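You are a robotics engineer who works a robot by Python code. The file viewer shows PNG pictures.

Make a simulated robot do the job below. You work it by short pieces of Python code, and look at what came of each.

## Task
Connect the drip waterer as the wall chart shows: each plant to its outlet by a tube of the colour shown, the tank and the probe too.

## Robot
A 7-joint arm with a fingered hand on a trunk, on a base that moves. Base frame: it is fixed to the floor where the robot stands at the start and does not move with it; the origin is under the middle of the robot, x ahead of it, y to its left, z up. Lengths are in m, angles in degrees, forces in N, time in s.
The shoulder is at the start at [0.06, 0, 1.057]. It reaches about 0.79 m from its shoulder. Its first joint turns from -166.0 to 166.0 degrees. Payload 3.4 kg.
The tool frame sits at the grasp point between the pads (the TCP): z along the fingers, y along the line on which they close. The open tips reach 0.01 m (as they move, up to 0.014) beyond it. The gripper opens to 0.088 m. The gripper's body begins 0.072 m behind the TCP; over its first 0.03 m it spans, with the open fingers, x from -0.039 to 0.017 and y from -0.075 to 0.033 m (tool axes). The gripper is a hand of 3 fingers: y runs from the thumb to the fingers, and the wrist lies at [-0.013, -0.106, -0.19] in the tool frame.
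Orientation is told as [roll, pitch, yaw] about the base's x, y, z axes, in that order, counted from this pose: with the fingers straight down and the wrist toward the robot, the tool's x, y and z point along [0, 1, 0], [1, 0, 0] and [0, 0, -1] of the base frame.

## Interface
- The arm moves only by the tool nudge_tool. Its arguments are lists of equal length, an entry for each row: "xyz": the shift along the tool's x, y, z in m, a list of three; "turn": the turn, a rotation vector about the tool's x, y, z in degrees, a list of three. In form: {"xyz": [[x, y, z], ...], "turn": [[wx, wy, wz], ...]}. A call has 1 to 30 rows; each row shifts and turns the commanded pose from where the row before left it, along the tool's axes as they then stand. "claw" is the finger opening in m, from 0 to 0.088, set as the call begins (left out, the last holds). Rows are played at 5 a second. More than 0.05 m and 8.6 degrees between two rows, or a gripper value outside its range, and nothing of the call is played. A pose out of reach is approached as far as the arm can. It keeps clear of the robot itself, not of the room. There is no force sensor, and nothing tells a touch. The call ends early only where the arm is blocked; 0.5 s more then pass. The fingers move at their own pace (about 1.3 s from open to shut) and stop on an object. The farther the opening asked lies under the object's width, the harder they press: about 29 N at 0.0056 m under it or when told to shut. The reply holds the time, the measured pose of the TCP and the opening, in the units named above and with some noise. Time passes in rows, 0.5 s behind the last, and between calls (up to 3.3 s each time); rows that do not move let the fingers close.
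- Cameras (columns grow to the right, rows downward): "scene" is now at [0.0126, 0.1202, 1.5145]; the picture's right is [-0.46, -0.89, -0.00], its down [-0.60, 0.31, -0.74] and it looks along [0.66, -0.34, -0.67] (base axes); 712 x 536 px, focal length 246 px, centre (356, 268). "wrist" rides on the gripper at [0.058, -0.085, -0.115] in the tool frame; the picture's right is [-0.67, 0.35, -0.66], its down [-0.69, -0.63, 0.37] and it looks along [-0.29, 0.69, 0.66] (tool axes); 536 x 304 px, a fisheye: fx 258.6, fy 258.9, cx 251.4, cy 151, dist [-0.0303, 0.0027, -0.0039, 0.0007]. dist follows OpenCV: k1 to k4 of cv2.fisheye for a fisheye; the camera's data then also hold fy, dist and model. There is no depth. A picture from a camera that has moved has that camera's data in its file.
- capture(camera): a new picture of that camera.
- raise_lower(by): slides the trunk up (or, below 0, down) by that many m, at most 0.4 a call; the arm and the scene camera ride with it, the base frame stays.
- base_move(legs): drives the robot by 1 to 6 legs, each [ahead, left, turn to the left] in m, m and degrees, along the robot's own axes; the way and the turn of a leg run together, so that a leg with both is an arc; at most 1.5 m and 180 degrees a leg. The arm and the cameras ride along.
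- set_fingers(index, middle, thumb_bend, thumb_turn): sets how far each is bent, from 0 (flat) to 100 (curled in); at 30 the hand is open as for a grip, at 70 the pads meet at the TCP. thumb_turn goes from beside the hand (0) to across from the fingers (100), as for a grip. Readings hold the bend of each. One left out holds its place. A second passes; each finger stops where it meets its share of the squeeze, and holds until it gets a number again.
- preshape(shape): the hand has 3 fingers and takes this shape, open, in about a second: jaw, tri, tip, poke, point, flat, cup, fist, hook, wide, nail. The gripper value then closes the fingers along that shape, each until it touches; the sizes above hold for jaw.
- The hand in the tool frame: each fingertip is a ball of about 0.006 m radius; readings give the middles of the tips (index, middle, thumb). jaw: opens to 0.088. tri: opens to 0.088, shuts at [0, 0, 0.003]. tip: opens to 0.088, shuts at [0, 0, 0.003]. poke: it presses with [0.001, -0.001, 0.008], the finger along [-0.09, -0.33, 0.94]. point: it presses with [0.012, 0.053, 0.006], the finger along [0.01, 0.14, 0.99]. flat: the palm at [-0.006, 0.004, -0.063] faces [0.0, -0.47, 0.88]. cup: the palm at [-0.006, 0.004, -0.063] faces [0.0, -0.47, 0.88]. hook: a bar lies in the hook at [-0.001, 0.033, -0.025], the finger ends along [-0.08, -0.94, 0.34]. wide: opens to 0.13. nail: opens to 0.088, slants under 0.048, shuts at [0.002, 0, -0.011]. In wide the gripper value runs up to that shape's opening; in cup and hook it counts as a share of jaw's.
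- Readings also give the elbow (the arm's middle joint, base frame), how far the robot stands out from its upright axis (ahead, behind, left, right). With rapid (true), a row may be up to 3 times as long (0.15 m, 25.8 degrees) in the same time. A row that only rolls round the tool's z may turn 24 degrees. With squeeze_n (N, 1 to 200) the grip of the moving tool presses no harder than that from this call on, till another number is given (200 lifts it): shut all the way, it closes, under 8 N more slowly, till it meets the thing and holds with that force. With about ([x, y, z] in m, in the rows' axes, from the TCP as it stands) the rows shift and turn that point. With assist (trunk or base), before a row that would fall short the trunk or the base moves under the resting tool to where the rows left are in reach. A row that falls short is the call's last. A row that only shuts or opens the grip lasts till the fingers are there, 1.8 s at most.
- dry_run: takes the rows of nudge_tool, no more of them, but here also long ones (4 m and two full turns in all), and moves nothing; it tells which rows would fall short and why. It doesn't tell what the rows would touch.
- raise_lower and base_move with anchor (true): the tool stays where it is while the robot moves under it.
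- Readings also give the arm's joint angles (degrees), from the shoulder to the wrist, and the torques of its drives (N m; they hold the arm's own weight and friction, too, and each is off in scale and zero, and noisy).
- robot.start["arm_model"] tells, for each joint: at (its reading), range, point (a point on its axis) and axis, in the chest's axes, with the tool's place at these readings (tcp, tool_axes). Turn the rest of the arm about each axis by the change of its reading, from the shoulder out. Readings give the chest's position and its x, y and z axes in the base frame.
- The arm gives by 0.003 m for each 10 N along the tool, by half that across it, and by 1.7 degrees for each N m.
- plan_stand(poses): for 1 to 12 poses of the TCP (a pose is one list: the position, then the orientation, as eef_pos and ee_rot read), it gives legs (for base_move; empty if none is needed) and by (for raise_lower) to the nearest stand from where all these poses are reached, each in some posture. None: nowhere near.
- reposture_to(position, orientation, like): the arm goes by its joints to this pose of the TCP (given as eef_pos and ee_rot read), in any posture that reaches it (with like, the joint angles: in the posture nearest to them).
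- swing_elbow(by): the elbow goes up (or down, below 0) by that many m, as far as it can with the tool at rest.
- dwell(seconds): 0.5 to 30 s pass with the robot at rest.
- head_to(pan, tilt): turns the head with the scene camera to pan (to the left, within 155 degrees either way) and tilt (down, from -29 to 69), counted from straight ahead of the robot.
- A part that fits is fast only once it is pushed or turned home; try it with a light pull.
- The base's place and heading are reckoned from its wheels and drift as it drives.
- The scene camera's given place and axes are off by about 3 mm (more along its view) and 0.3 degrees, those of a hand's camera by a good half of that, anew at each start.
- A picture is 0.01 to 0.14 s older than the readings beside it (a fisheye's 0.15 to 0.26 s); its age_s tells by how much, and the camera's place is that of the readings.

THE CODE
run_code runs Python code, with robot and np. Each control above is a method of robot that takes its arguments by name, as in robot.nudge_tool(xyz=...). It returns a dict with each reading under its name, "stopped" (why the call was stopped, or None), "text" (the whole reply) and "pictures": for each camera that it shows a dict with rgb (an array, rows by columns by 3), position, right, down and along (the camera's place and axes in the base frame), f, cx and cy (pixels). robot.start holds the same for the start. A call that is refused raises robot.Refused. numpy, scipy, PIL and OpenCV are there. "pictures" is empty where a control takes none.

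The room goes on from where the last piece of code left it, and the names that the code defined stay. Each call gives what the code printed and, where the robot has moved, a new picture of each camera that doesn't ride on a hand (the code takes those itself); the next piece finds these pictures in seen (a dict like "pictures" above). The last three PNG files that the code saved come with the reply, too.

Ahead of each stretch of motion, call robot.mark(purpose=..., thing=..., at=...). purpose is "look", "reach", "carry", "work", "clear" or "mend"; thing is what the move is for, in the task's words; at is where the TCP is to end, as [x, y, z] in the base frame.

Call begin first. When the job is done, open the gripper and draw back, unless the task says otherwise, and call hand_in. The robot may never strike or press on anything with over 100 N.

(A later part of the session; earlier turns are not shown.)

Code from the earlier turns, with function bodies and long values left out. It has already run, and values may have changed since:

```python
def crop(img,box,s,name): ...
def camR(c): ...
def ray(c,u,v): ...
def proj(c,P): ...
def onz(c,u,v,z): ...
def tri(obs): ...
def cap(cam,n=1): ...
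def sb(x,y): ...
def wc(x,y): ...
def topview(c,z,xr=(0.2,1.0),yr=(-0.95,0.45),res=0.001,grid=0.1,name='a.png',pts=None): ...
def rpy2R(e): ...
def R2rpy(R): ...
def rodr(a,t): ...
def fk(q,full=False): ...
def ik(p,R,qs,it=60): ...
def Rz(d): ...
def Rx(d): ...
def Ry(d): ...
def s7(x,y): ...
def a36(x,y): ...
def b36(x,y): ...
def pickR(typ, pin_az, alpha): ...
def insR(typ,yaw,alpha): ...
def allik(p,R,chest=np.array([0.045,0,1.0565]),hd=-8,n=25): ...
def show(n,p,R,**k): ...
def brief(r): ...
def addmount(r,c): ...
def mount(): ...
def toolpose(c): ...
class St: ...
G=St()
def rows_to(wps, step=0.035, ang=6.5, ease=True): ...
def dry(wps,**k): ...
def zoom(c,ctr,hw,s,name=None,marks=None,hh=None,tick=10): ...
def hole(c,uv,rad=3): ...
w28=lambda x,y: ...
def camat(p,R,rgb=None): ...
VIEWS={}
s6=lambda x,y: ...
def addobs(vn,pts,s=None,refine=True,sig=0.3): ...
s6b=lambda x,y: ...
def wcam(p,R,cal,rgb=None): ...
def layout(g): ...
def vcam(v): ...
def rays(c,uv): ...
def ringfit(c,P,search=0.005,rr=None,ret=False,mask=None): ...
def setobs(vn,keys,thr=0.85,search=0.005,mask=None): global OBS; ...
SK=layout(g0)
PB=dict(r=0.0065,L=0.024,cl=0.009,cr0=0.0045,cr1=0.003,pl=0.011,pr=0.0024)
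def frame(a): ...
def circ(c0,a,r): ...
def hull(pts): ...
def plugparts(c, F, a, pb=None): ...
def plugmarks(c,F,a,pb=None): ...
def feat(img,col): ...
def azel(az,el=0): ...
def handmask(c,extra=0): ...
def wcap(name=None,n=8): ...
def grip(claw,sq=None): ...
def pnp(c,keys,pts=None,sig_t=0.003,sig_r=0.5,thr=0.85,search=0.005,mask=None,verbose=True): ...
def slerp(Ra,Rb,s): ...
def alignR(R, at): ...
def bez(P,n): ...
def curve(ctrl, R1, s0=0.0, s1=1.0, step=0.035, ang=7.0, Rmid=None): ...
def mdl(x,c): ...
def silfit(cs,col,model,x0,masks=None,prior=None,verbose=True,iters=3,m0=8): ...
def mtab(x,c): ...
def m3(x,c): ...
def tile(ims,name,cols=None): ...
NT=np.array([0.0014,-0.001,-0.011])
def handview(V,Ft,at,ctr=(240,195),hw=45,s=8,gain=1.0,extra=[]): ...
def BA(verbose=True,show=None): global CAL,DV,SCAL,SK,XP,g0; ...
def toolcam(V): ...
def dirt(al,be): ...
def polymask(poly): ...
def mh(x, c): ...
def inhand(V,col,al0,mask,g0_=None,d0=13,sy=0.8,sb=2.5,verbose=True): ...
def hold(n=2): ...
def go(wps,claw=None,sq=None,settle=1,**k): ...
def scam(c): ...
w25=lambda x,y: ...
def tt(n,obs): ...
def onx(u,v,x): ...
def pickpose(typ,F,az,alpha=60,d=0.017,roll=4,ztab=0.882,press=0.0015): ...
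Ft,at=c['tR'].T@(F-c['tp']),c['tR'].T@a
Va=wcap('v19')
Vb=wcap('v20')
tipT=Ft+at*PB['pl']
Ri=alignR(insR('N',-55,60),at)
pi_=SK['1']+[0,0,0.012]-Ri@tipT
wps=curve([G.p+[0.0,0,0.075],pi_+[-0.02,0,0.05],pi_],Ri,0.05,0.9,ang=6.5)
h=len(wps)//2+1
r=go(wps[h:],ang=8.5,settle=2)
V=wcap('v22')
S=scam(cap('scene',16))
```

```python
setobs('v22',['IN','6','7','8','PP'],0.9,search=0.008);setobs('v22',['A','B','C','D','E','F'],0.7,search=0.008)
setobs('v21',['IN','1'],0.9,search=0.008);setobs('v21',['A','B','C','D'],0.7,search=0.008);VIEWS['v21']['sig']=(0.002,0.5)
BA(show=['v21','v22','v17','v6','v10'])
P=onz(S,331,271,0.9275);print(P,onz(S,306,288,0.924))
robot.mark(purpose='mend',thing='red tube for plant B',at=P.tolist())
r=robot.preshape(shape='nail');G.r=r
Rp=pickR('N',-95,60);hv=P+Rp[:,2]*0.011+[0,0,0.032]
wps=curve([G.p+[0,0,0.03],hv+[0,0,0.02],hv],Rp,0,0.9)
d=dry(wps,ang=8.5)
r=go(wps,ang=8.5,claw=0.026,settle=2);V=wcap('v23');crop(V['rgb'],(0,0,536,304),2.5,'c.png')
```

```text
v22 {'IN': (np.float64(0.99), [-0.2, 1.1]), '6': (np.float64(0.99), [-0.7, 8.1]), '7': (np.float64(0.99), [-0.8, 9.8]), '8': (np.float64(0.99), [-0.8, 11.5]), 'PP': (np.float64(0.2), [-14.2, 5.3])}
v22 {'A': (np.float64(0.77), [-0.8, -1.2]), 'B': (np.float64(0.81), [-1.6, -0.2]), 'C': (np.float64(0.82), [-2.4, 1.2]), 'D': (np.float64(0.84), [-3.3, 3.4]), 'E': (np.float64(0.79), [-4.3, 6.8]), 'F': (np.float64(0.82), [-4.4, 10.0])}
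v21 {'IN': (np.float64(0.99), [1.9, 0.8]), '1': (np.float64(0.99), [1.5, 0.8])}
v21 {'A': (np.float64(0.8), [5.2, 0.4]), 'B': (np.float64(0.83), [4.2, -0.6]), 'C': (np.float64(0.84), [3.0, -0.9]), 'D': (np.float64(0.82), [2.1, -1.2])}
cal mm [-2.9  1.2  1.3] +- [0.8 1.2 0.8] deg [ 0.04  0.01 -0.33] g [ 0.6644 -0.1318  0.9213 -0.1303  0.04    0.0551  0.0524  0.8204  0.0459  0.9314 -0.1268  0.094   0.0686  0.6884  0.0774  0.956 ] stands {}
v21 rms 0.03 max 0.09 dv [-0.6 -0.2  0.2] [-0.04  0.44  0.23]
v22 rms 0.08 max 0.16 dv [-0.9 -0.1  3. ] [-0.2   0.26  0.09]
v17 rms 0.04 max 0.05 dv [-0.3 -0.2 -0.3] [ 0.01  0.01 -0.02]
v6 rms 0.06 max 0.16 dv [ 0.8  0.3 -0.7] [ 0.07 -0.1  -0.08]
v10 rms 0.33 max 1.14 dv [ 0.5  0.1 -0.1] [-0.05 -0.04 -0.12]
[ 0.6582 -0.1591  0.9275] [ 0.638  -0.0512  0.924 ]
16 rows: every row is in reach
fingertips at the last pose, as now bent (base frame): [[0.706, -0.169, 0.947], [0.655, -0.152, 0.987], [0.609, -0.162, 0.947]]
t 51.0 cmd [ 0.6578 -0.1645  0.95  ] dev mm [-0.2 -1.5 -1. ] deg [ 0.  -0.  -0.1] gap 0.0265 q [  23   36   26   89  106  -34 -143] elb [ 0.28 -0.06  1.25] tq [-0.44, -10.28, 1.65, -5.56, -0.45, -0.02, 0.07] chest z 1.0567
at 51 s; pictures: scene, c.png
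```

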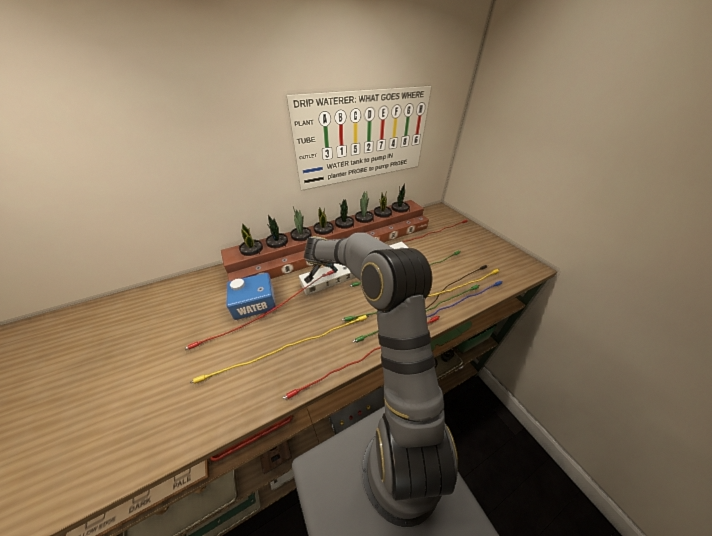

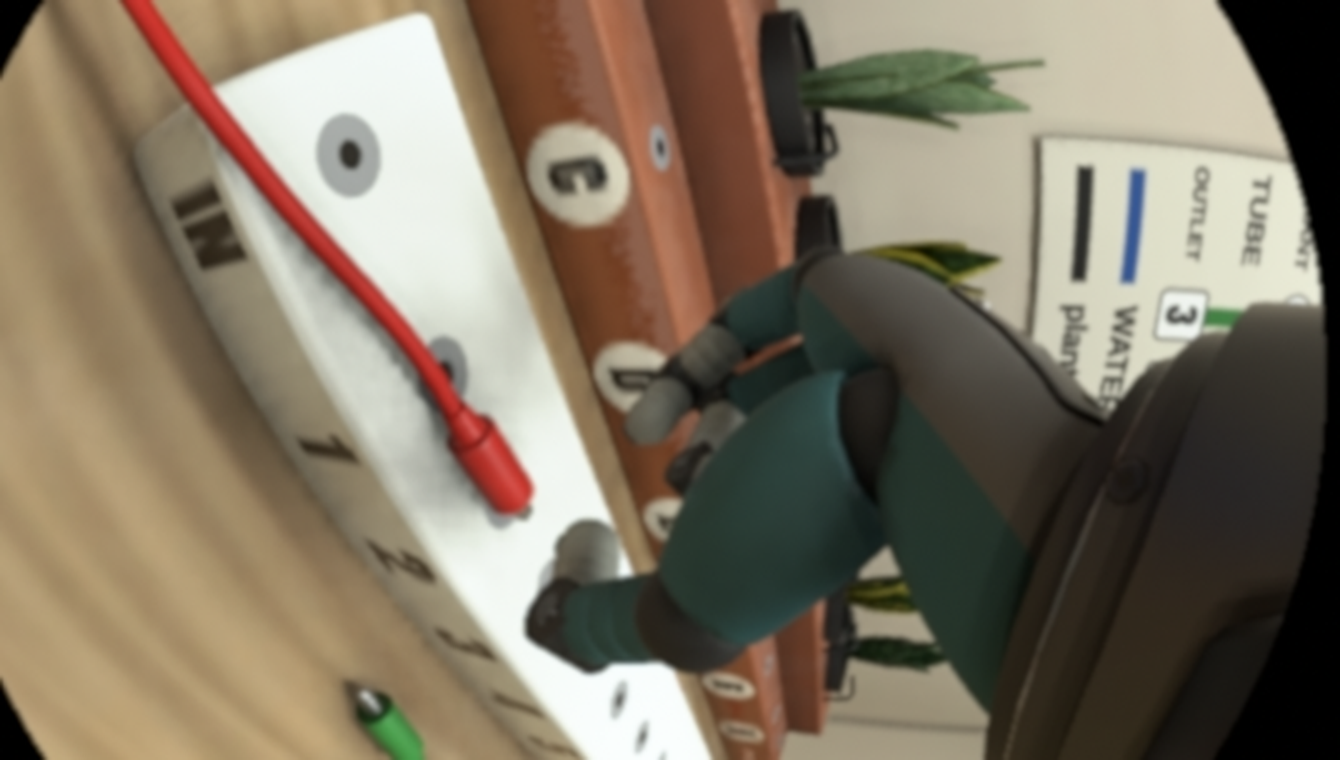

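```python
c=pnp(V,['IN','5','6','7','C'],search=0.008)
zt=SK['2'][2];P=onz(c,*w25(508,495),zt+0.0061)
def mflat(z): return lambda x,c:(np.array([x[0]*1e-3,x[1]*1e-3,z]),azel(x[2]),PB)
x=silfit([c],'red',mflat(zt+0.0061),[P[0]*1e3,P[1]*1e3,-95]);F,a,_=mflat(zt+0.0061)(x,None)
im0=zoom(c,proj(c,F-a*0.01),36,10,marks=plugmarks(c,F,a))
def nailpose(typ,F,az,alpha,d=0.015,ztab=0.882,h=0.0062):
    R=pickR(typ,az,alpha);gp=F-azel(az)*d;gp[2]=ztab+h
    return gp-R@NT,R
tcp,Rp=nailpose('N',F,x[2],63,ztab=zt);tcp-=c['tp']-G.p;print(tcp)
robot.mark(purpose='reach',thing='red tube for plant B',at=tcp.tolist())
r=go([(tcp+[0,0,0.008],Rp,0.012),(tcp,Rp,0.004)]);print(r['fingertips'])
V=wcap('v24');c=pnp(V,['IN','5','6','7','C'],search=0.008)
Ft,at=c['tR'].T@(F-c['tp']),c['tR'].T@a;print(Ft,at,[c['tp']+c['tR']@np.array(t) for t in r['fingertips']])
tile([im0,handview(V,Ft,at,gain=1.3)],'a.png')
```

```text
pnp ['IN', '5', 'C'] dev mm/deg [ 1.14  0.46  1.42  0.33 -0.35 -0.43] rms px 0.01
fit [ 657.07 -166.42  -89.37] rms 0.62
[ 0.6568 -0.1581  0.9169]
t 52.6 cmd [ 0.6568 -0.1581  0.9169] dev mm [-0.  -1.1  1.7] deg [-0.1 -0.1 -0. ] gap 0.0266 q [  25   37   26   92  103  -25 -143] elb [ 0.28 -0.07  1.25] tq [-1.13, -7.9, 1.86, -3.1, 0.12, 0.11, 0.09] chest z 1.0568
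[[0.001, 0.0191, -0.0115], [-0.0069, -0.0039, -0.0401], [0.0008, -0.0208, -0.0123]]
pnp ['IN', 'C'] dev mm/deg [ 0.52 -0.14  1.96  0.02 -0.1  -0.02] rms px 0.0
[-0.0112 -0.0004 -0.0039] [-0.8912  0.0003  0.4537] [array([ 0.6764, -0.1519,  0.9287]), array([ 0.6533, -0.1462,  0.9577]), array([ 0.6365, -0.1522,  0.9294])]
at 53 s; pictures: scene, a.png
```

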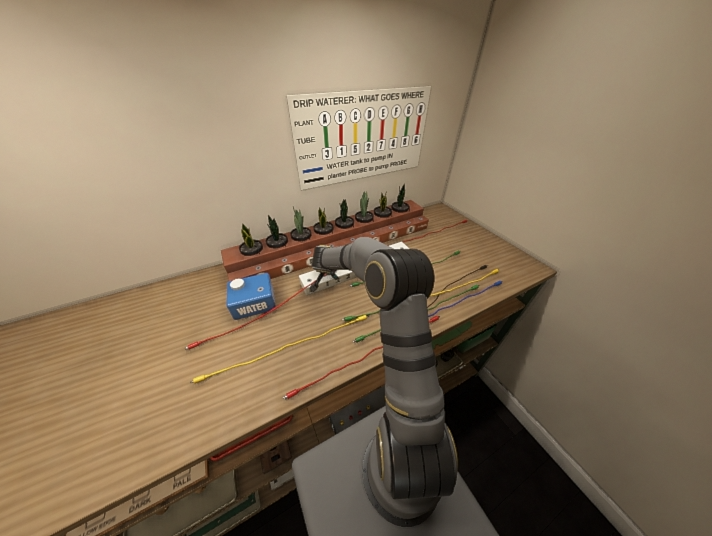

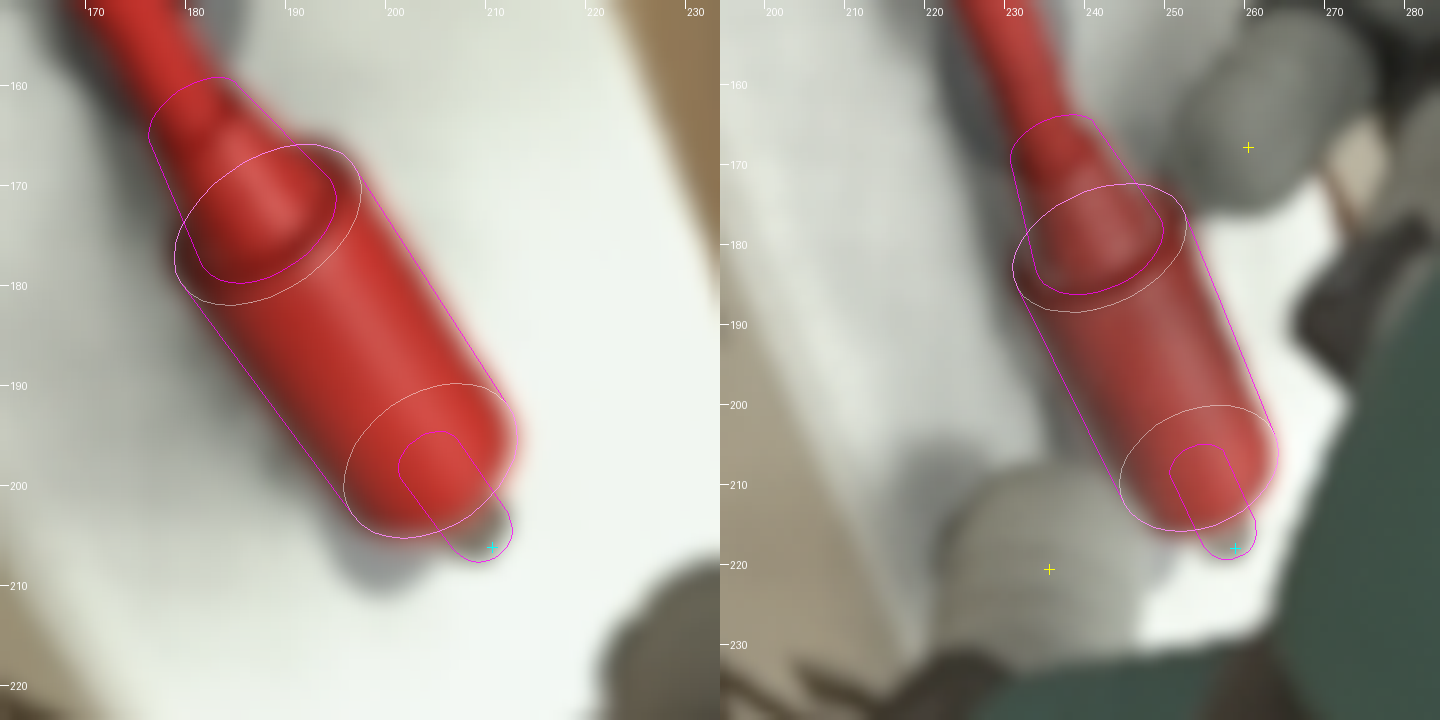

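```python
r=grip(0.0,8)
robot.mark(purpose='carry',thing='red tube to outlet 1',at=(SK['1']+[0,0,0.03]).tolist())
r=go([(G.p,None),(G.p+[0,0,0.024],None,0.008)]);print(r['fingertips'],r['bend']);Va=wcap('v25')
def fingers(**k):
    r=robot.set_fingers(**k);G.r=r;print('t',r['clock'],'tips',r['fingertips'],'bend',r['bend'],'gap',r['finger_gap'],r['shape']);return r
r=fingers(middle=85);Vb=wcap('v26')
tile([handview(Va,Ft,at,gain=1.3,ctr=(250,195)),handview(Vb,Ft,at,gain=1.3,ctr=(250,195))],'a.png')
```

```text
t 53.5 gap 0.0185 tips [[0.0024, 0.0154, -0.0094], [-0.0069, -0.0039, -0.0401], [0.0029, -0.0144, -0.0121]] bend [72.0, 93.0, 50.0, 100.0] dev [ 2.6 -0.6  1.9] tq [0.03, -6.97, 1.27, -1.83, 0.5, -0.35, 0.03]
t 55.0 cmd [ 0.6568 -0.1581  0.9409] dev mm [ 0.3 -1.7 -1.6] deg [-0.2 -0.  -0. ] gap 0.0095 q [  27   35   29   92  108  -27 -149] elb [ 0.27 -0.07  1.25] tq [0.48, -10.49, 2.52, -6.06, -0.16, 0.04, 0.01] chest z 1.0567
[[0.0013, 0.0113, -0.0103], [-0.0064, -0.0029, -0.0452], [0.0018, -0.0123, -0.0123]] [73.0, 97.0, 50.0, 100.0]
t 56.1 tips [[0.0018, 0.0102, -0.0104], [-0.008, -0.0052, -0.0418], [0.0014, -0.0112, -0.0114]] bend [73.0, 95.0, 50.0, 100.0] gap 0.0069 fingers
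at 56 s; pictures: scene, a.png
```

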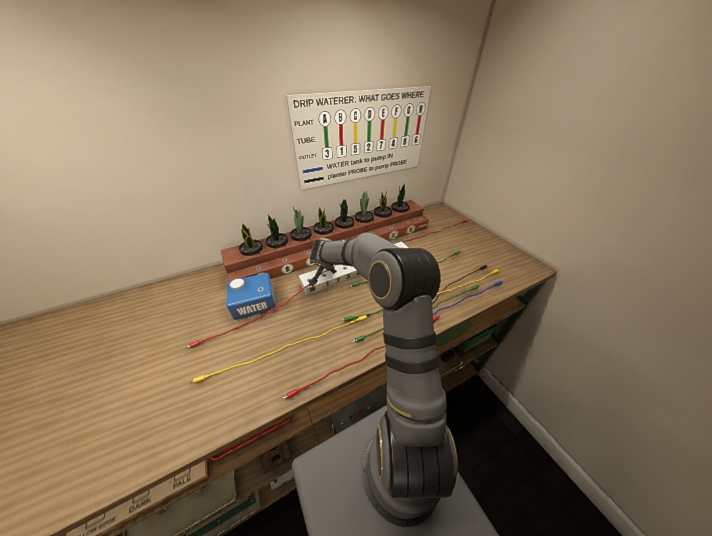

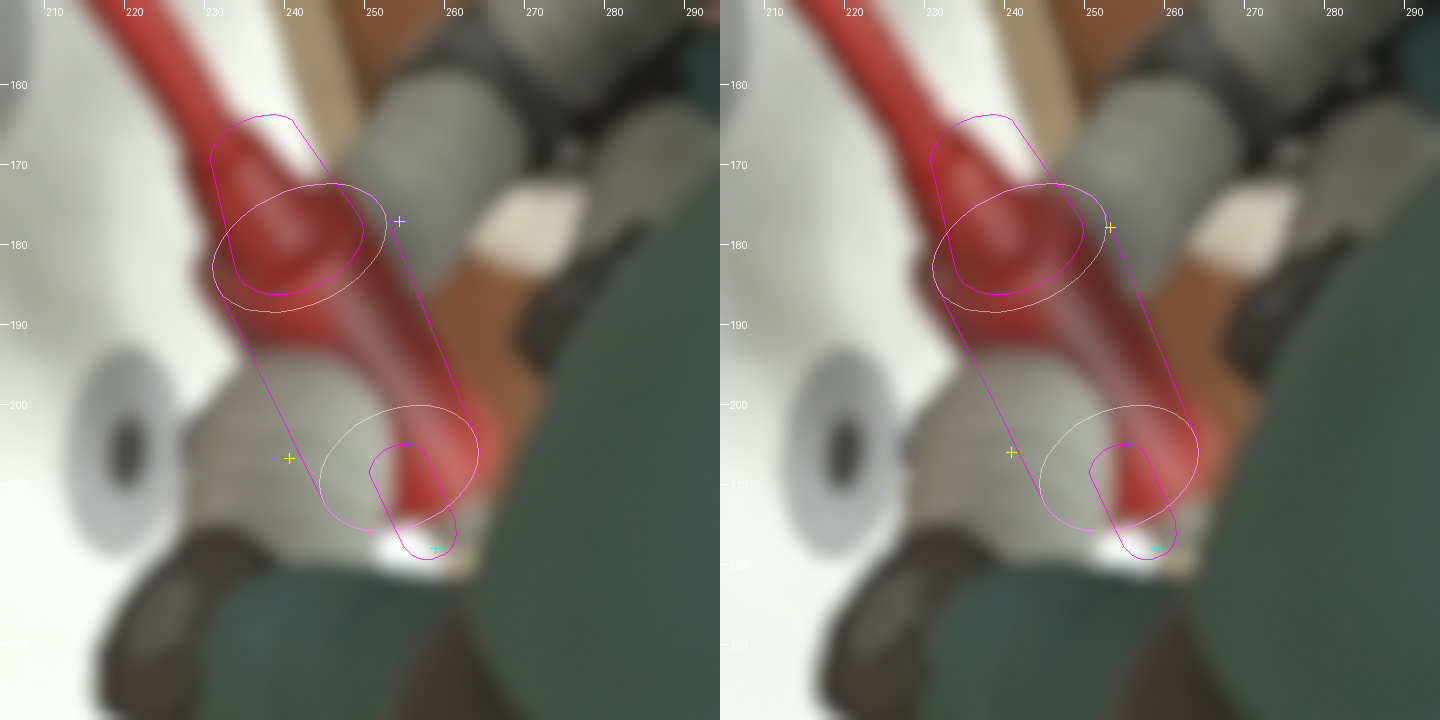

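```python
print(r['text'])
r=fingers(middle=80);Vc=wcap('v27')
tile([handview(Vb,Ft,at,gain=1.3,ctr=(260,185)),handview(Vc,Ft,at,gain=1.3,ctr=(260,185))],'a.png')
```

```text
clock: 56.1
eef_pos: [0.6572, -0.1595, 0.939]
ee_rot: [-27.2, 0.0, 0.7]
finger_gap: 0.0069
shape: fingers
bend: [73.0, 95.0, 50.0, 100.0]
fingertips: [[0.0018, 0.0102, -0.0104], [-0.008, -0.0052, -0.0418], [0.0014, -0.0112, -0.0114]]
joint angles: [27.0, 35.4, 29.3, 91.8, 108.3, -27.2, -148.6]
joint torques: [-0.01, -10.49, 2.17, -5.83, -0.27, 0.08, 0.03]
elbow: [0.2701, -0.0712, 1.2491]
trunk travel left (down, up): [-0.53, 0.06]
robot x, y, heading: [0.0613, 0.0203, -8.0]
stands out: [0.662, 0.272, 0.277, 0.266]
chest position: [0.058, 0.021, 1.0567]
chest axes: [[0.9903, -0.1391, 0.0], [0.1391, 0.9903, -0.0004], [0.0, 0.0004, 1.0]]
head pan, tilt: [-27.2, 42.1]
t 57.0 tips [[0.0018, 0.0102, -0.0104], [-0.0075, -0.0055, -0.037], [0.0014, -0.0112, -0.0114]] bend [73.0, 92.0, 50.0, 100.0] gap 0.0069 fingers
at 57 s; pictures: scene, a.png
```

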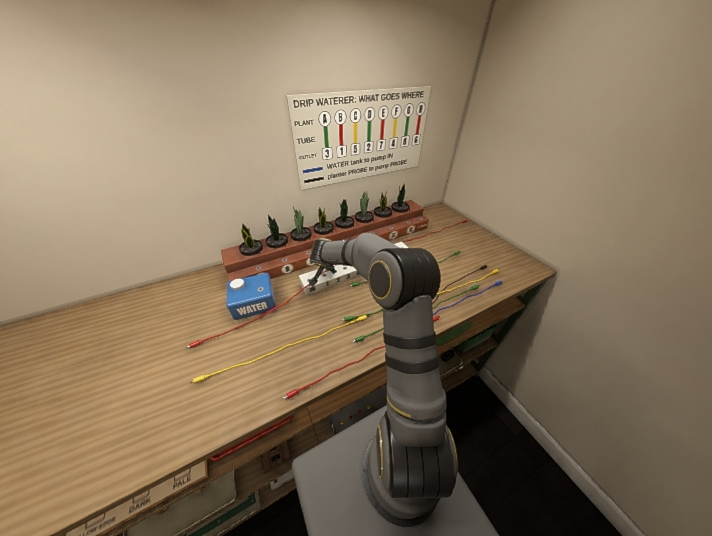

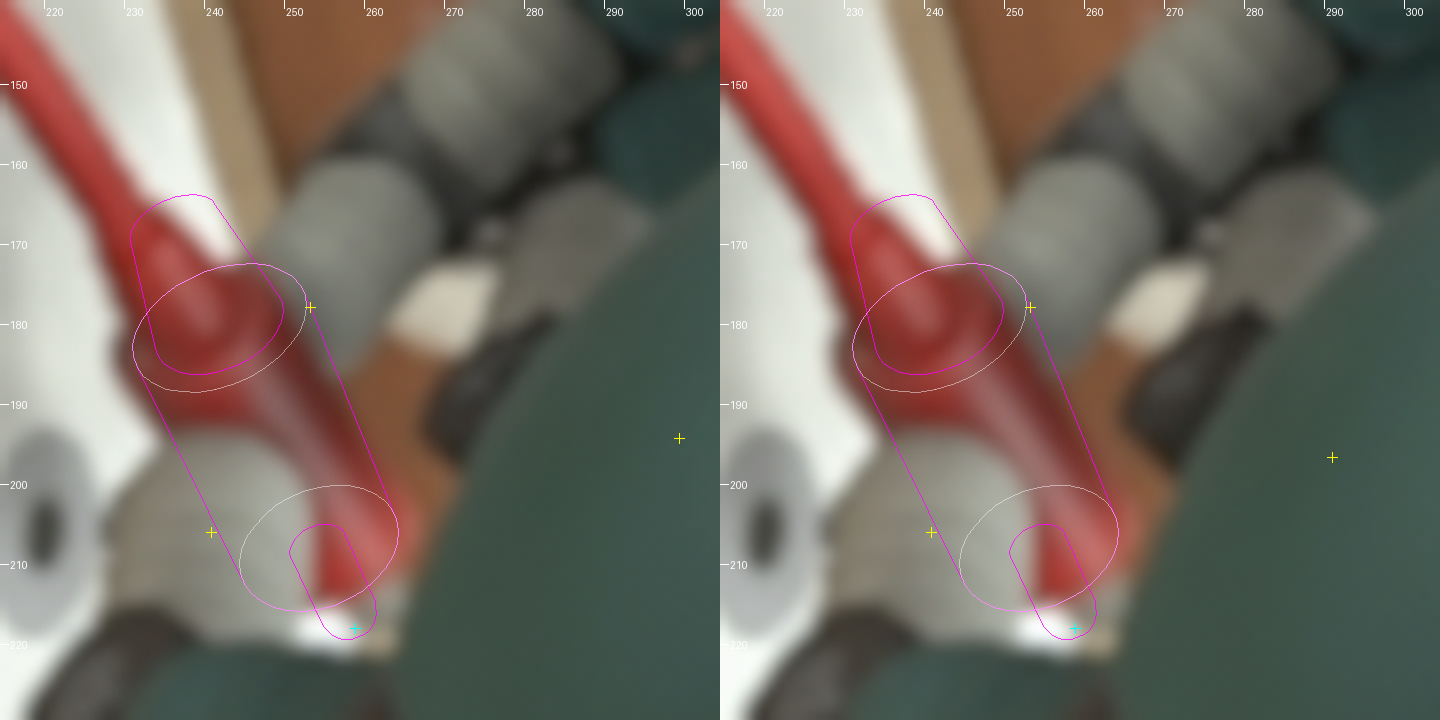

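```python
r=robot.dwell(seconds=1.0);G.r=r;print(r['clock'],r['fingertips'],r['bend'])
r=fingers(middle=74);Vc=wcap('v28')
tile([handview(Vb,Ft,at,gain=1.3,ctr=(260,185)),handview(Vc,Ft,at,gain=1.3,ctr=(260,185))],'a.png')
```

```text
58.0 [[0.0018, 0.0102, -0.0104], [-0.0077, -0.0053, -0.0364], [0.0014, -0.0112, -0.0114]] [73.0, 92.0, 50.0, 100.0]
t 58.9 tips [[0.0018, 0.0102, -0.0104], [-0.0081, -0.0051, -0.0322], [0.0014, -0.0112, -0.0114]] bend [73.0, 88.0, 50.0, 100.0] gap 0.0069 fingers
at 59 s; pictures: scene, a.png
```

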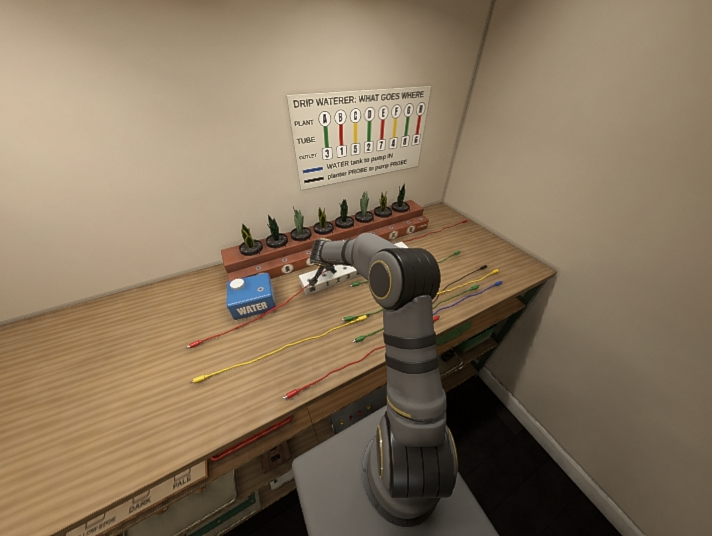

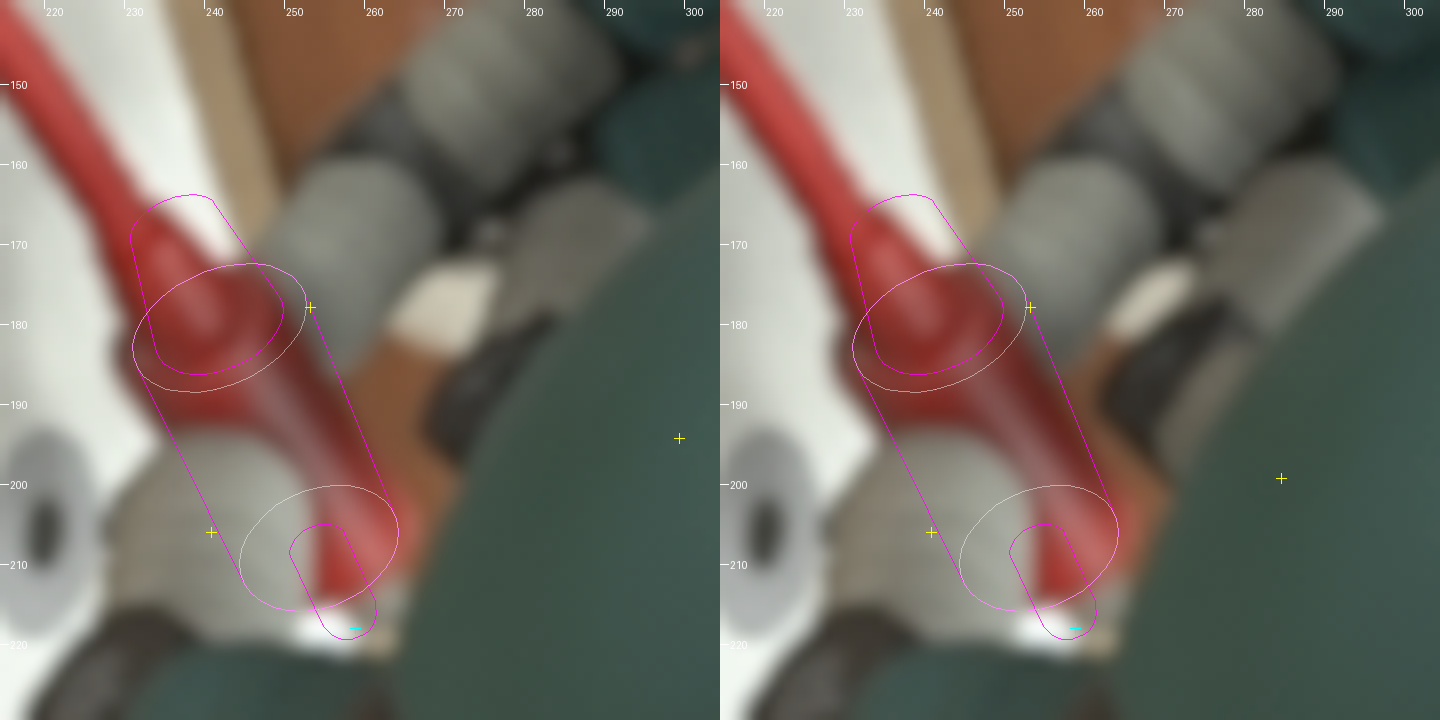

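```python
r=fingers(middle=62);Vd=wcap('v29')
tile([handview(Vc,Ft,at,gain=1.3,ctr=(260,185)),handview(Vd,Ft,at,gain=1.3,ctr=(260,185))],'a.png')
```

```text
t 59.9 tips [[0.0021, 0.0104, -0.0106], [-0.0084, -0.0026, -0.0237], [0.0014, -0.0112, -0.0114]] bend [73.0, 83.0, 50.0, 100.0] gap 0.0069 fingers
at 60 s; pictures: scene, a.png
```

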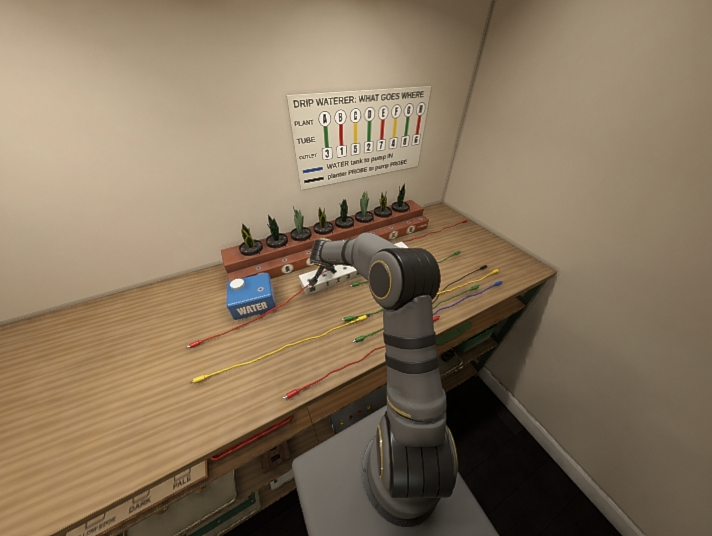

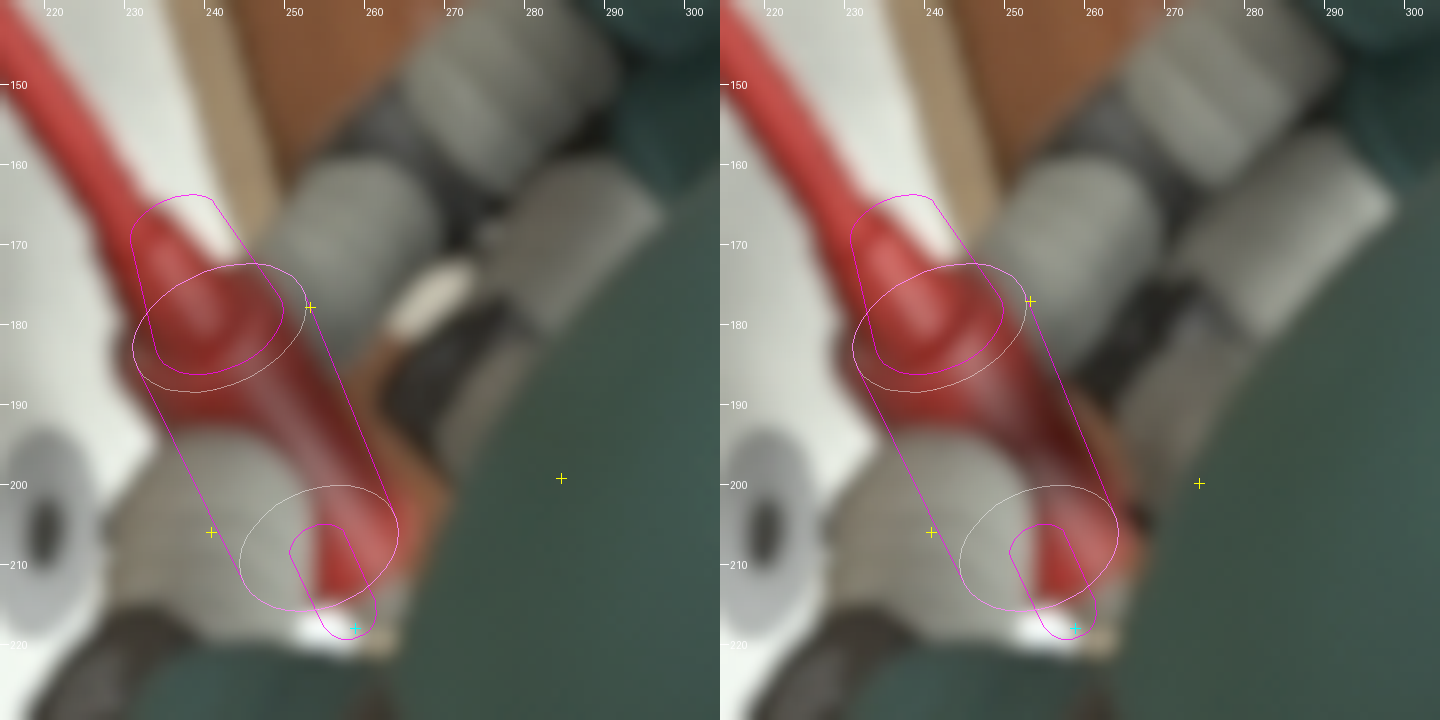

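```python
r=fingers(middle=54);Ve=wcap('v30')
mkN=polymask([(224,206),(231,193),(243,190),(251,195),(254.5,205),(254.5,218),(262,218),(270,205),(280,190),(300,190),(300,260),(200,260)])|polymask([(200,130),(260,130),(248,171),(226,177)])
Ft,at,xh=inhand(Ve,'red',-68,mkN,d0=15)
tipT=Ft+at*PB['pl']
Ri=alignR(insR('N',-55,65),at);pi_=SK['1']+[0,0,0.012]-Ri@tipT;print(pi_,R2rpy(Ri))
wps=curve([G.p+[0.0,0,0.06],pi_+[0,0,0.06],pi_],Ri,0.0,0.9,ang=6.5)
d=dry(wps,ang=8.5);h=len(wps)//2+1
r=go(wps[:h],ang=8.5);print(r['fingertips'],r['bend'])
V=wcap('v31');tile([handview(Ve,Ft,at,gain=1.3,ctr=(250,195)),handview(V,Ft,at,gain=1.1,ctr=(250,195))],'a.png');crop(V['rgb'],(0,0,536,304),2.5,'c.png')
```

```text
t 61.4 tips [[0.002, 0.0096, -0.0102], [-0.009, 0.0059, -0.0131], [0.0014, -0.0112, -0.0114]] bend [73.0, 76.0, 50.0, 100.0] gap 0.0067 fingers
fit [  3.64   1.68  -5.81 -68.91   0.29  16.84] rms 0.97
mid [  1.7  -0.8 -10.8] pin tip [-21.4   1.8   3.8]
[ 0.6668 -0.128   0.9547] [ 68.9099   0.2908 -54.9901]
18 rows: every row is in reach
fingertips at the last pose, as now bent (base frame): [[0.664, -0.14, 0.96], [0.662, -0.144, 0.949], [0.653, -0.128, 0.96]]
t 64.8 cmd [ 0.6621 -0.1423  0.9931] dev mm [-0.9 -0.1 -0.3] deg [-0.3 -0.2  0. ] gap 0.0011 q [  55   33   48  101  140   -2 -134] elb [ 0.21 -0.12  1.26] tq [0.4, -8.15, 3.61, -5.25, -0.03, 0.43, 0.01] chest z 1.0567
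[[0.0031, 0.0081, -0.0112], [-0.009, 0.0234, 0.0032], [0.0022, -0.0089, -0.013]] [75.0, 55.0, 100.0, 100.0]
at 65 s; pictures: scene, a.png, c.png
```

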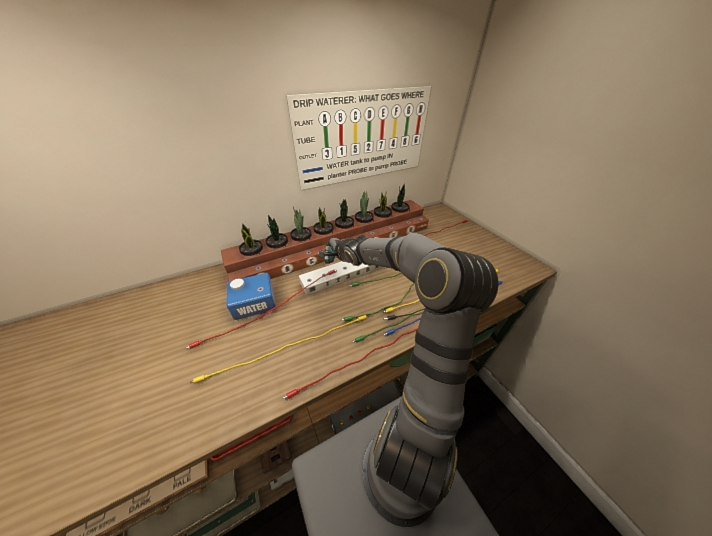

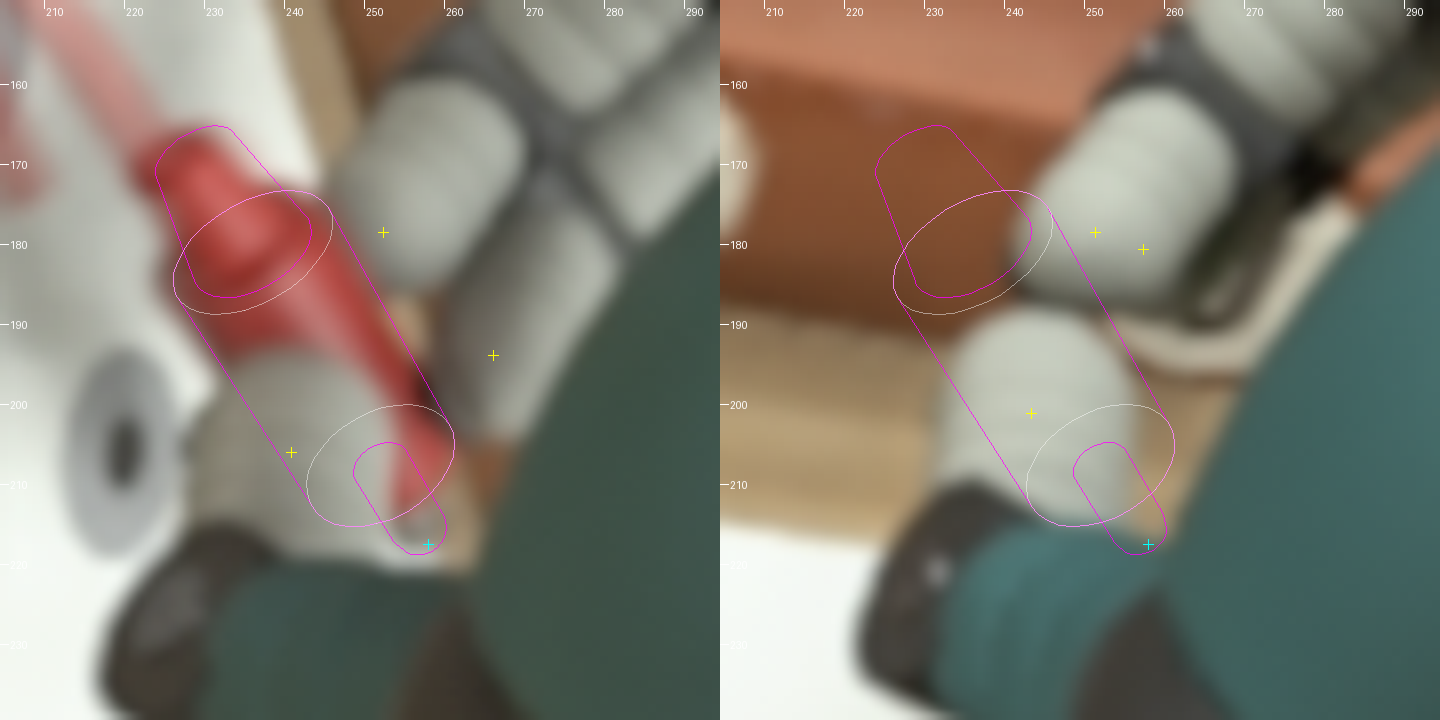

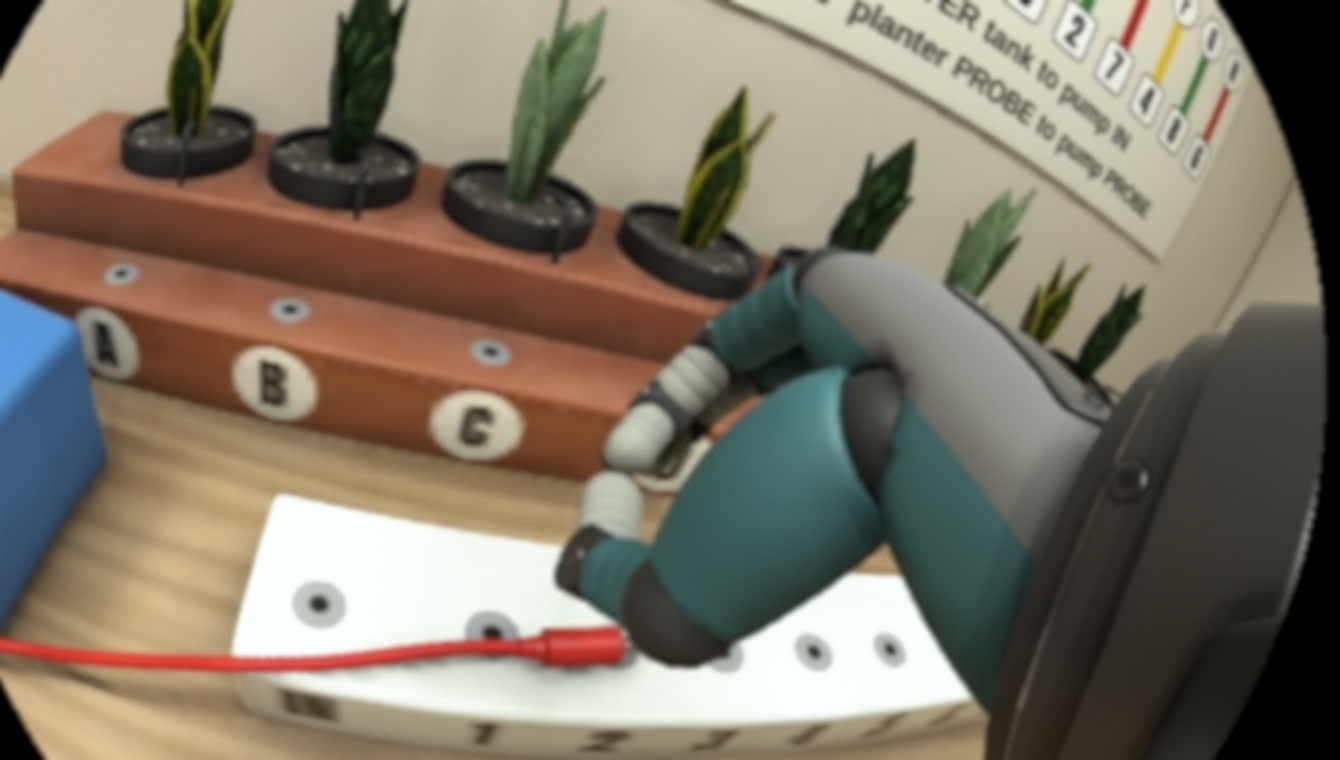

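```python
VIEWS['v31']['sig']=(0.002,0.5)
setobs('v31',['IN','4','5'],0.9,search=0.008);setobs('v31',['A','B','C'],0.7,search=0.008)
setobs('v23',['IN','5'],0.9,search=0.008);setobs('v23',['C'],0.7,search=0.008)
for v in VIEWS:
    if 'sig' not in VIEWS[v] and 'tp' in VIEWS[v]:VIEWS[v]['sig']=(0.0012,0.2)
BA(show=['v31','v23','v22','v17','v6','v10'])
c=vcam('v31');zt=SK['2'][2];P=onz(c,*w25(625,646),zt+0.0061)
x=silfit([c],'red',mflat(zt+0.0061),[P[0]*1e3,P[1]*1e3,-90]);F,a,_=mflat(zt+0.0061)(x,None)
im0=zoom(c,proj(c,F-a*0.01),36,10,marks=plugmarks(c,F,a))
tcp,Rp=nailpose('N',F,x[2],62,d=0.0145,ztab=zt)
robot.mark(purpose='mend',thing='red tube for plant B',at=tcp.tolist())
r=robot.preshape(shape='nail');G.r=r
hv=tcp+[0,0,0.022]
wps=curve([G.p+[0,0,0.0],hv+[0,0,0.03],hv],Rp,0,0.9)
d=dry(wps,ang=8.5)
r=go(wps,ang=8.5,claw=0.026,settle=2);V=wcap('v32');c=pnp(V,['IN','5','6','C'],search=0.008)
x=silfit([c],'red',mflat(zt+0.0061),x);F,a,_=mflat(zt+0.0061)(x,None)
tile([im0,zoom(c,proj(c,F-a*0.01),36,10,marks=plugmarks(c,F,a))],'a.png')
```

```text
v31 {'IN': (np.float64(0.98), [-0.4, 0.8]), '4': (np.float64(0.99), [-0.7, 1.7]), '5': (np.float64(1.0), [-0.8, 2.2])}
v31 {'A': (np.float64(0.8), [1.7, 2.1]), 'B': (np.float64(0.83), [0.7, 1.1]), 'C': (np.float64(0.82), [-0.0, 0.9])}
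v23 {'IN': (np.float64(0.97), [-3.7, -0.0]), '5': (np.float64(0.99), [-0.7, 0.7])}
v23 {'C': (np.float64(0.84), [-7.0, 2.8])}
cal mm [-2.9  1.3  0.9] +- [0.9 1.3 0.9] deg [-0.05 -0.01 -0.28] g [ 0.6639 -0.132   0.9212 -0.1303  0.04    0.0551  0.0523  0.82    0.0458  0.9311 -0.1268  0.094   0.0686  0.688   0.0772  0.956 ] stands {}
v31 rms 0.03 max 0.06 dv [ 0.5 -0.6  0. ] [-0.38  0.26  0.02]
v23 rms 0.03 max 0.06 dv [0.8 0.2 1.2] [ 0.35 -0.21 -0.28]
v22 rms 0.08 max 0.16 dv [-1.  -0.3  3. ] [-0.26  0.34  0.11]
v17 rms 0.02 max 0.03 dv [-0.6 -0.3 -0.6] [ 0.01  0.03 -0.03]
v6 rms 0.05 max 0.12 dv [ 0.5  0.4 -0.8] [ 0.04 -0.12 -0.07]
v10 rms 0.33 max 1.14 dv [ 0.3 -0.1 -0.4] [-0.06  0.08 -0.  ]
fit [ 655.92 -169.96  -89.06] rms 0.62
11 rows: every row is in reach
fingertips at the last pose, as now bent (base frame): [[0.691, -0.16, 0.942], [0.655, -0.152, 0.975], [0.627, -0.159, 0.945]]
t 68.7 cmd [ 0.6568 -0.1618  0.9404] dev mm [-0.3  0.  -2. ] deg [-0.1 -0.   0.1] gap 0.0261 q [  28   36   31   92  105  -28 -148] elb [ 0.27 -0.08  1.25] tq [-0.48, -10.39, 2.14, -5.36, -0.37, 0.01, 0.07] chest z 1.0564
pnp ['IN', 'C'] dev mm/deg [ 0.44 -0.19  0.43  0.01 -0.01  0.04] rms px 0.0
fit [ 656.39 -170.27  -89.13] rms 0.66
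at 69 s; pictures: scene, a.png
```

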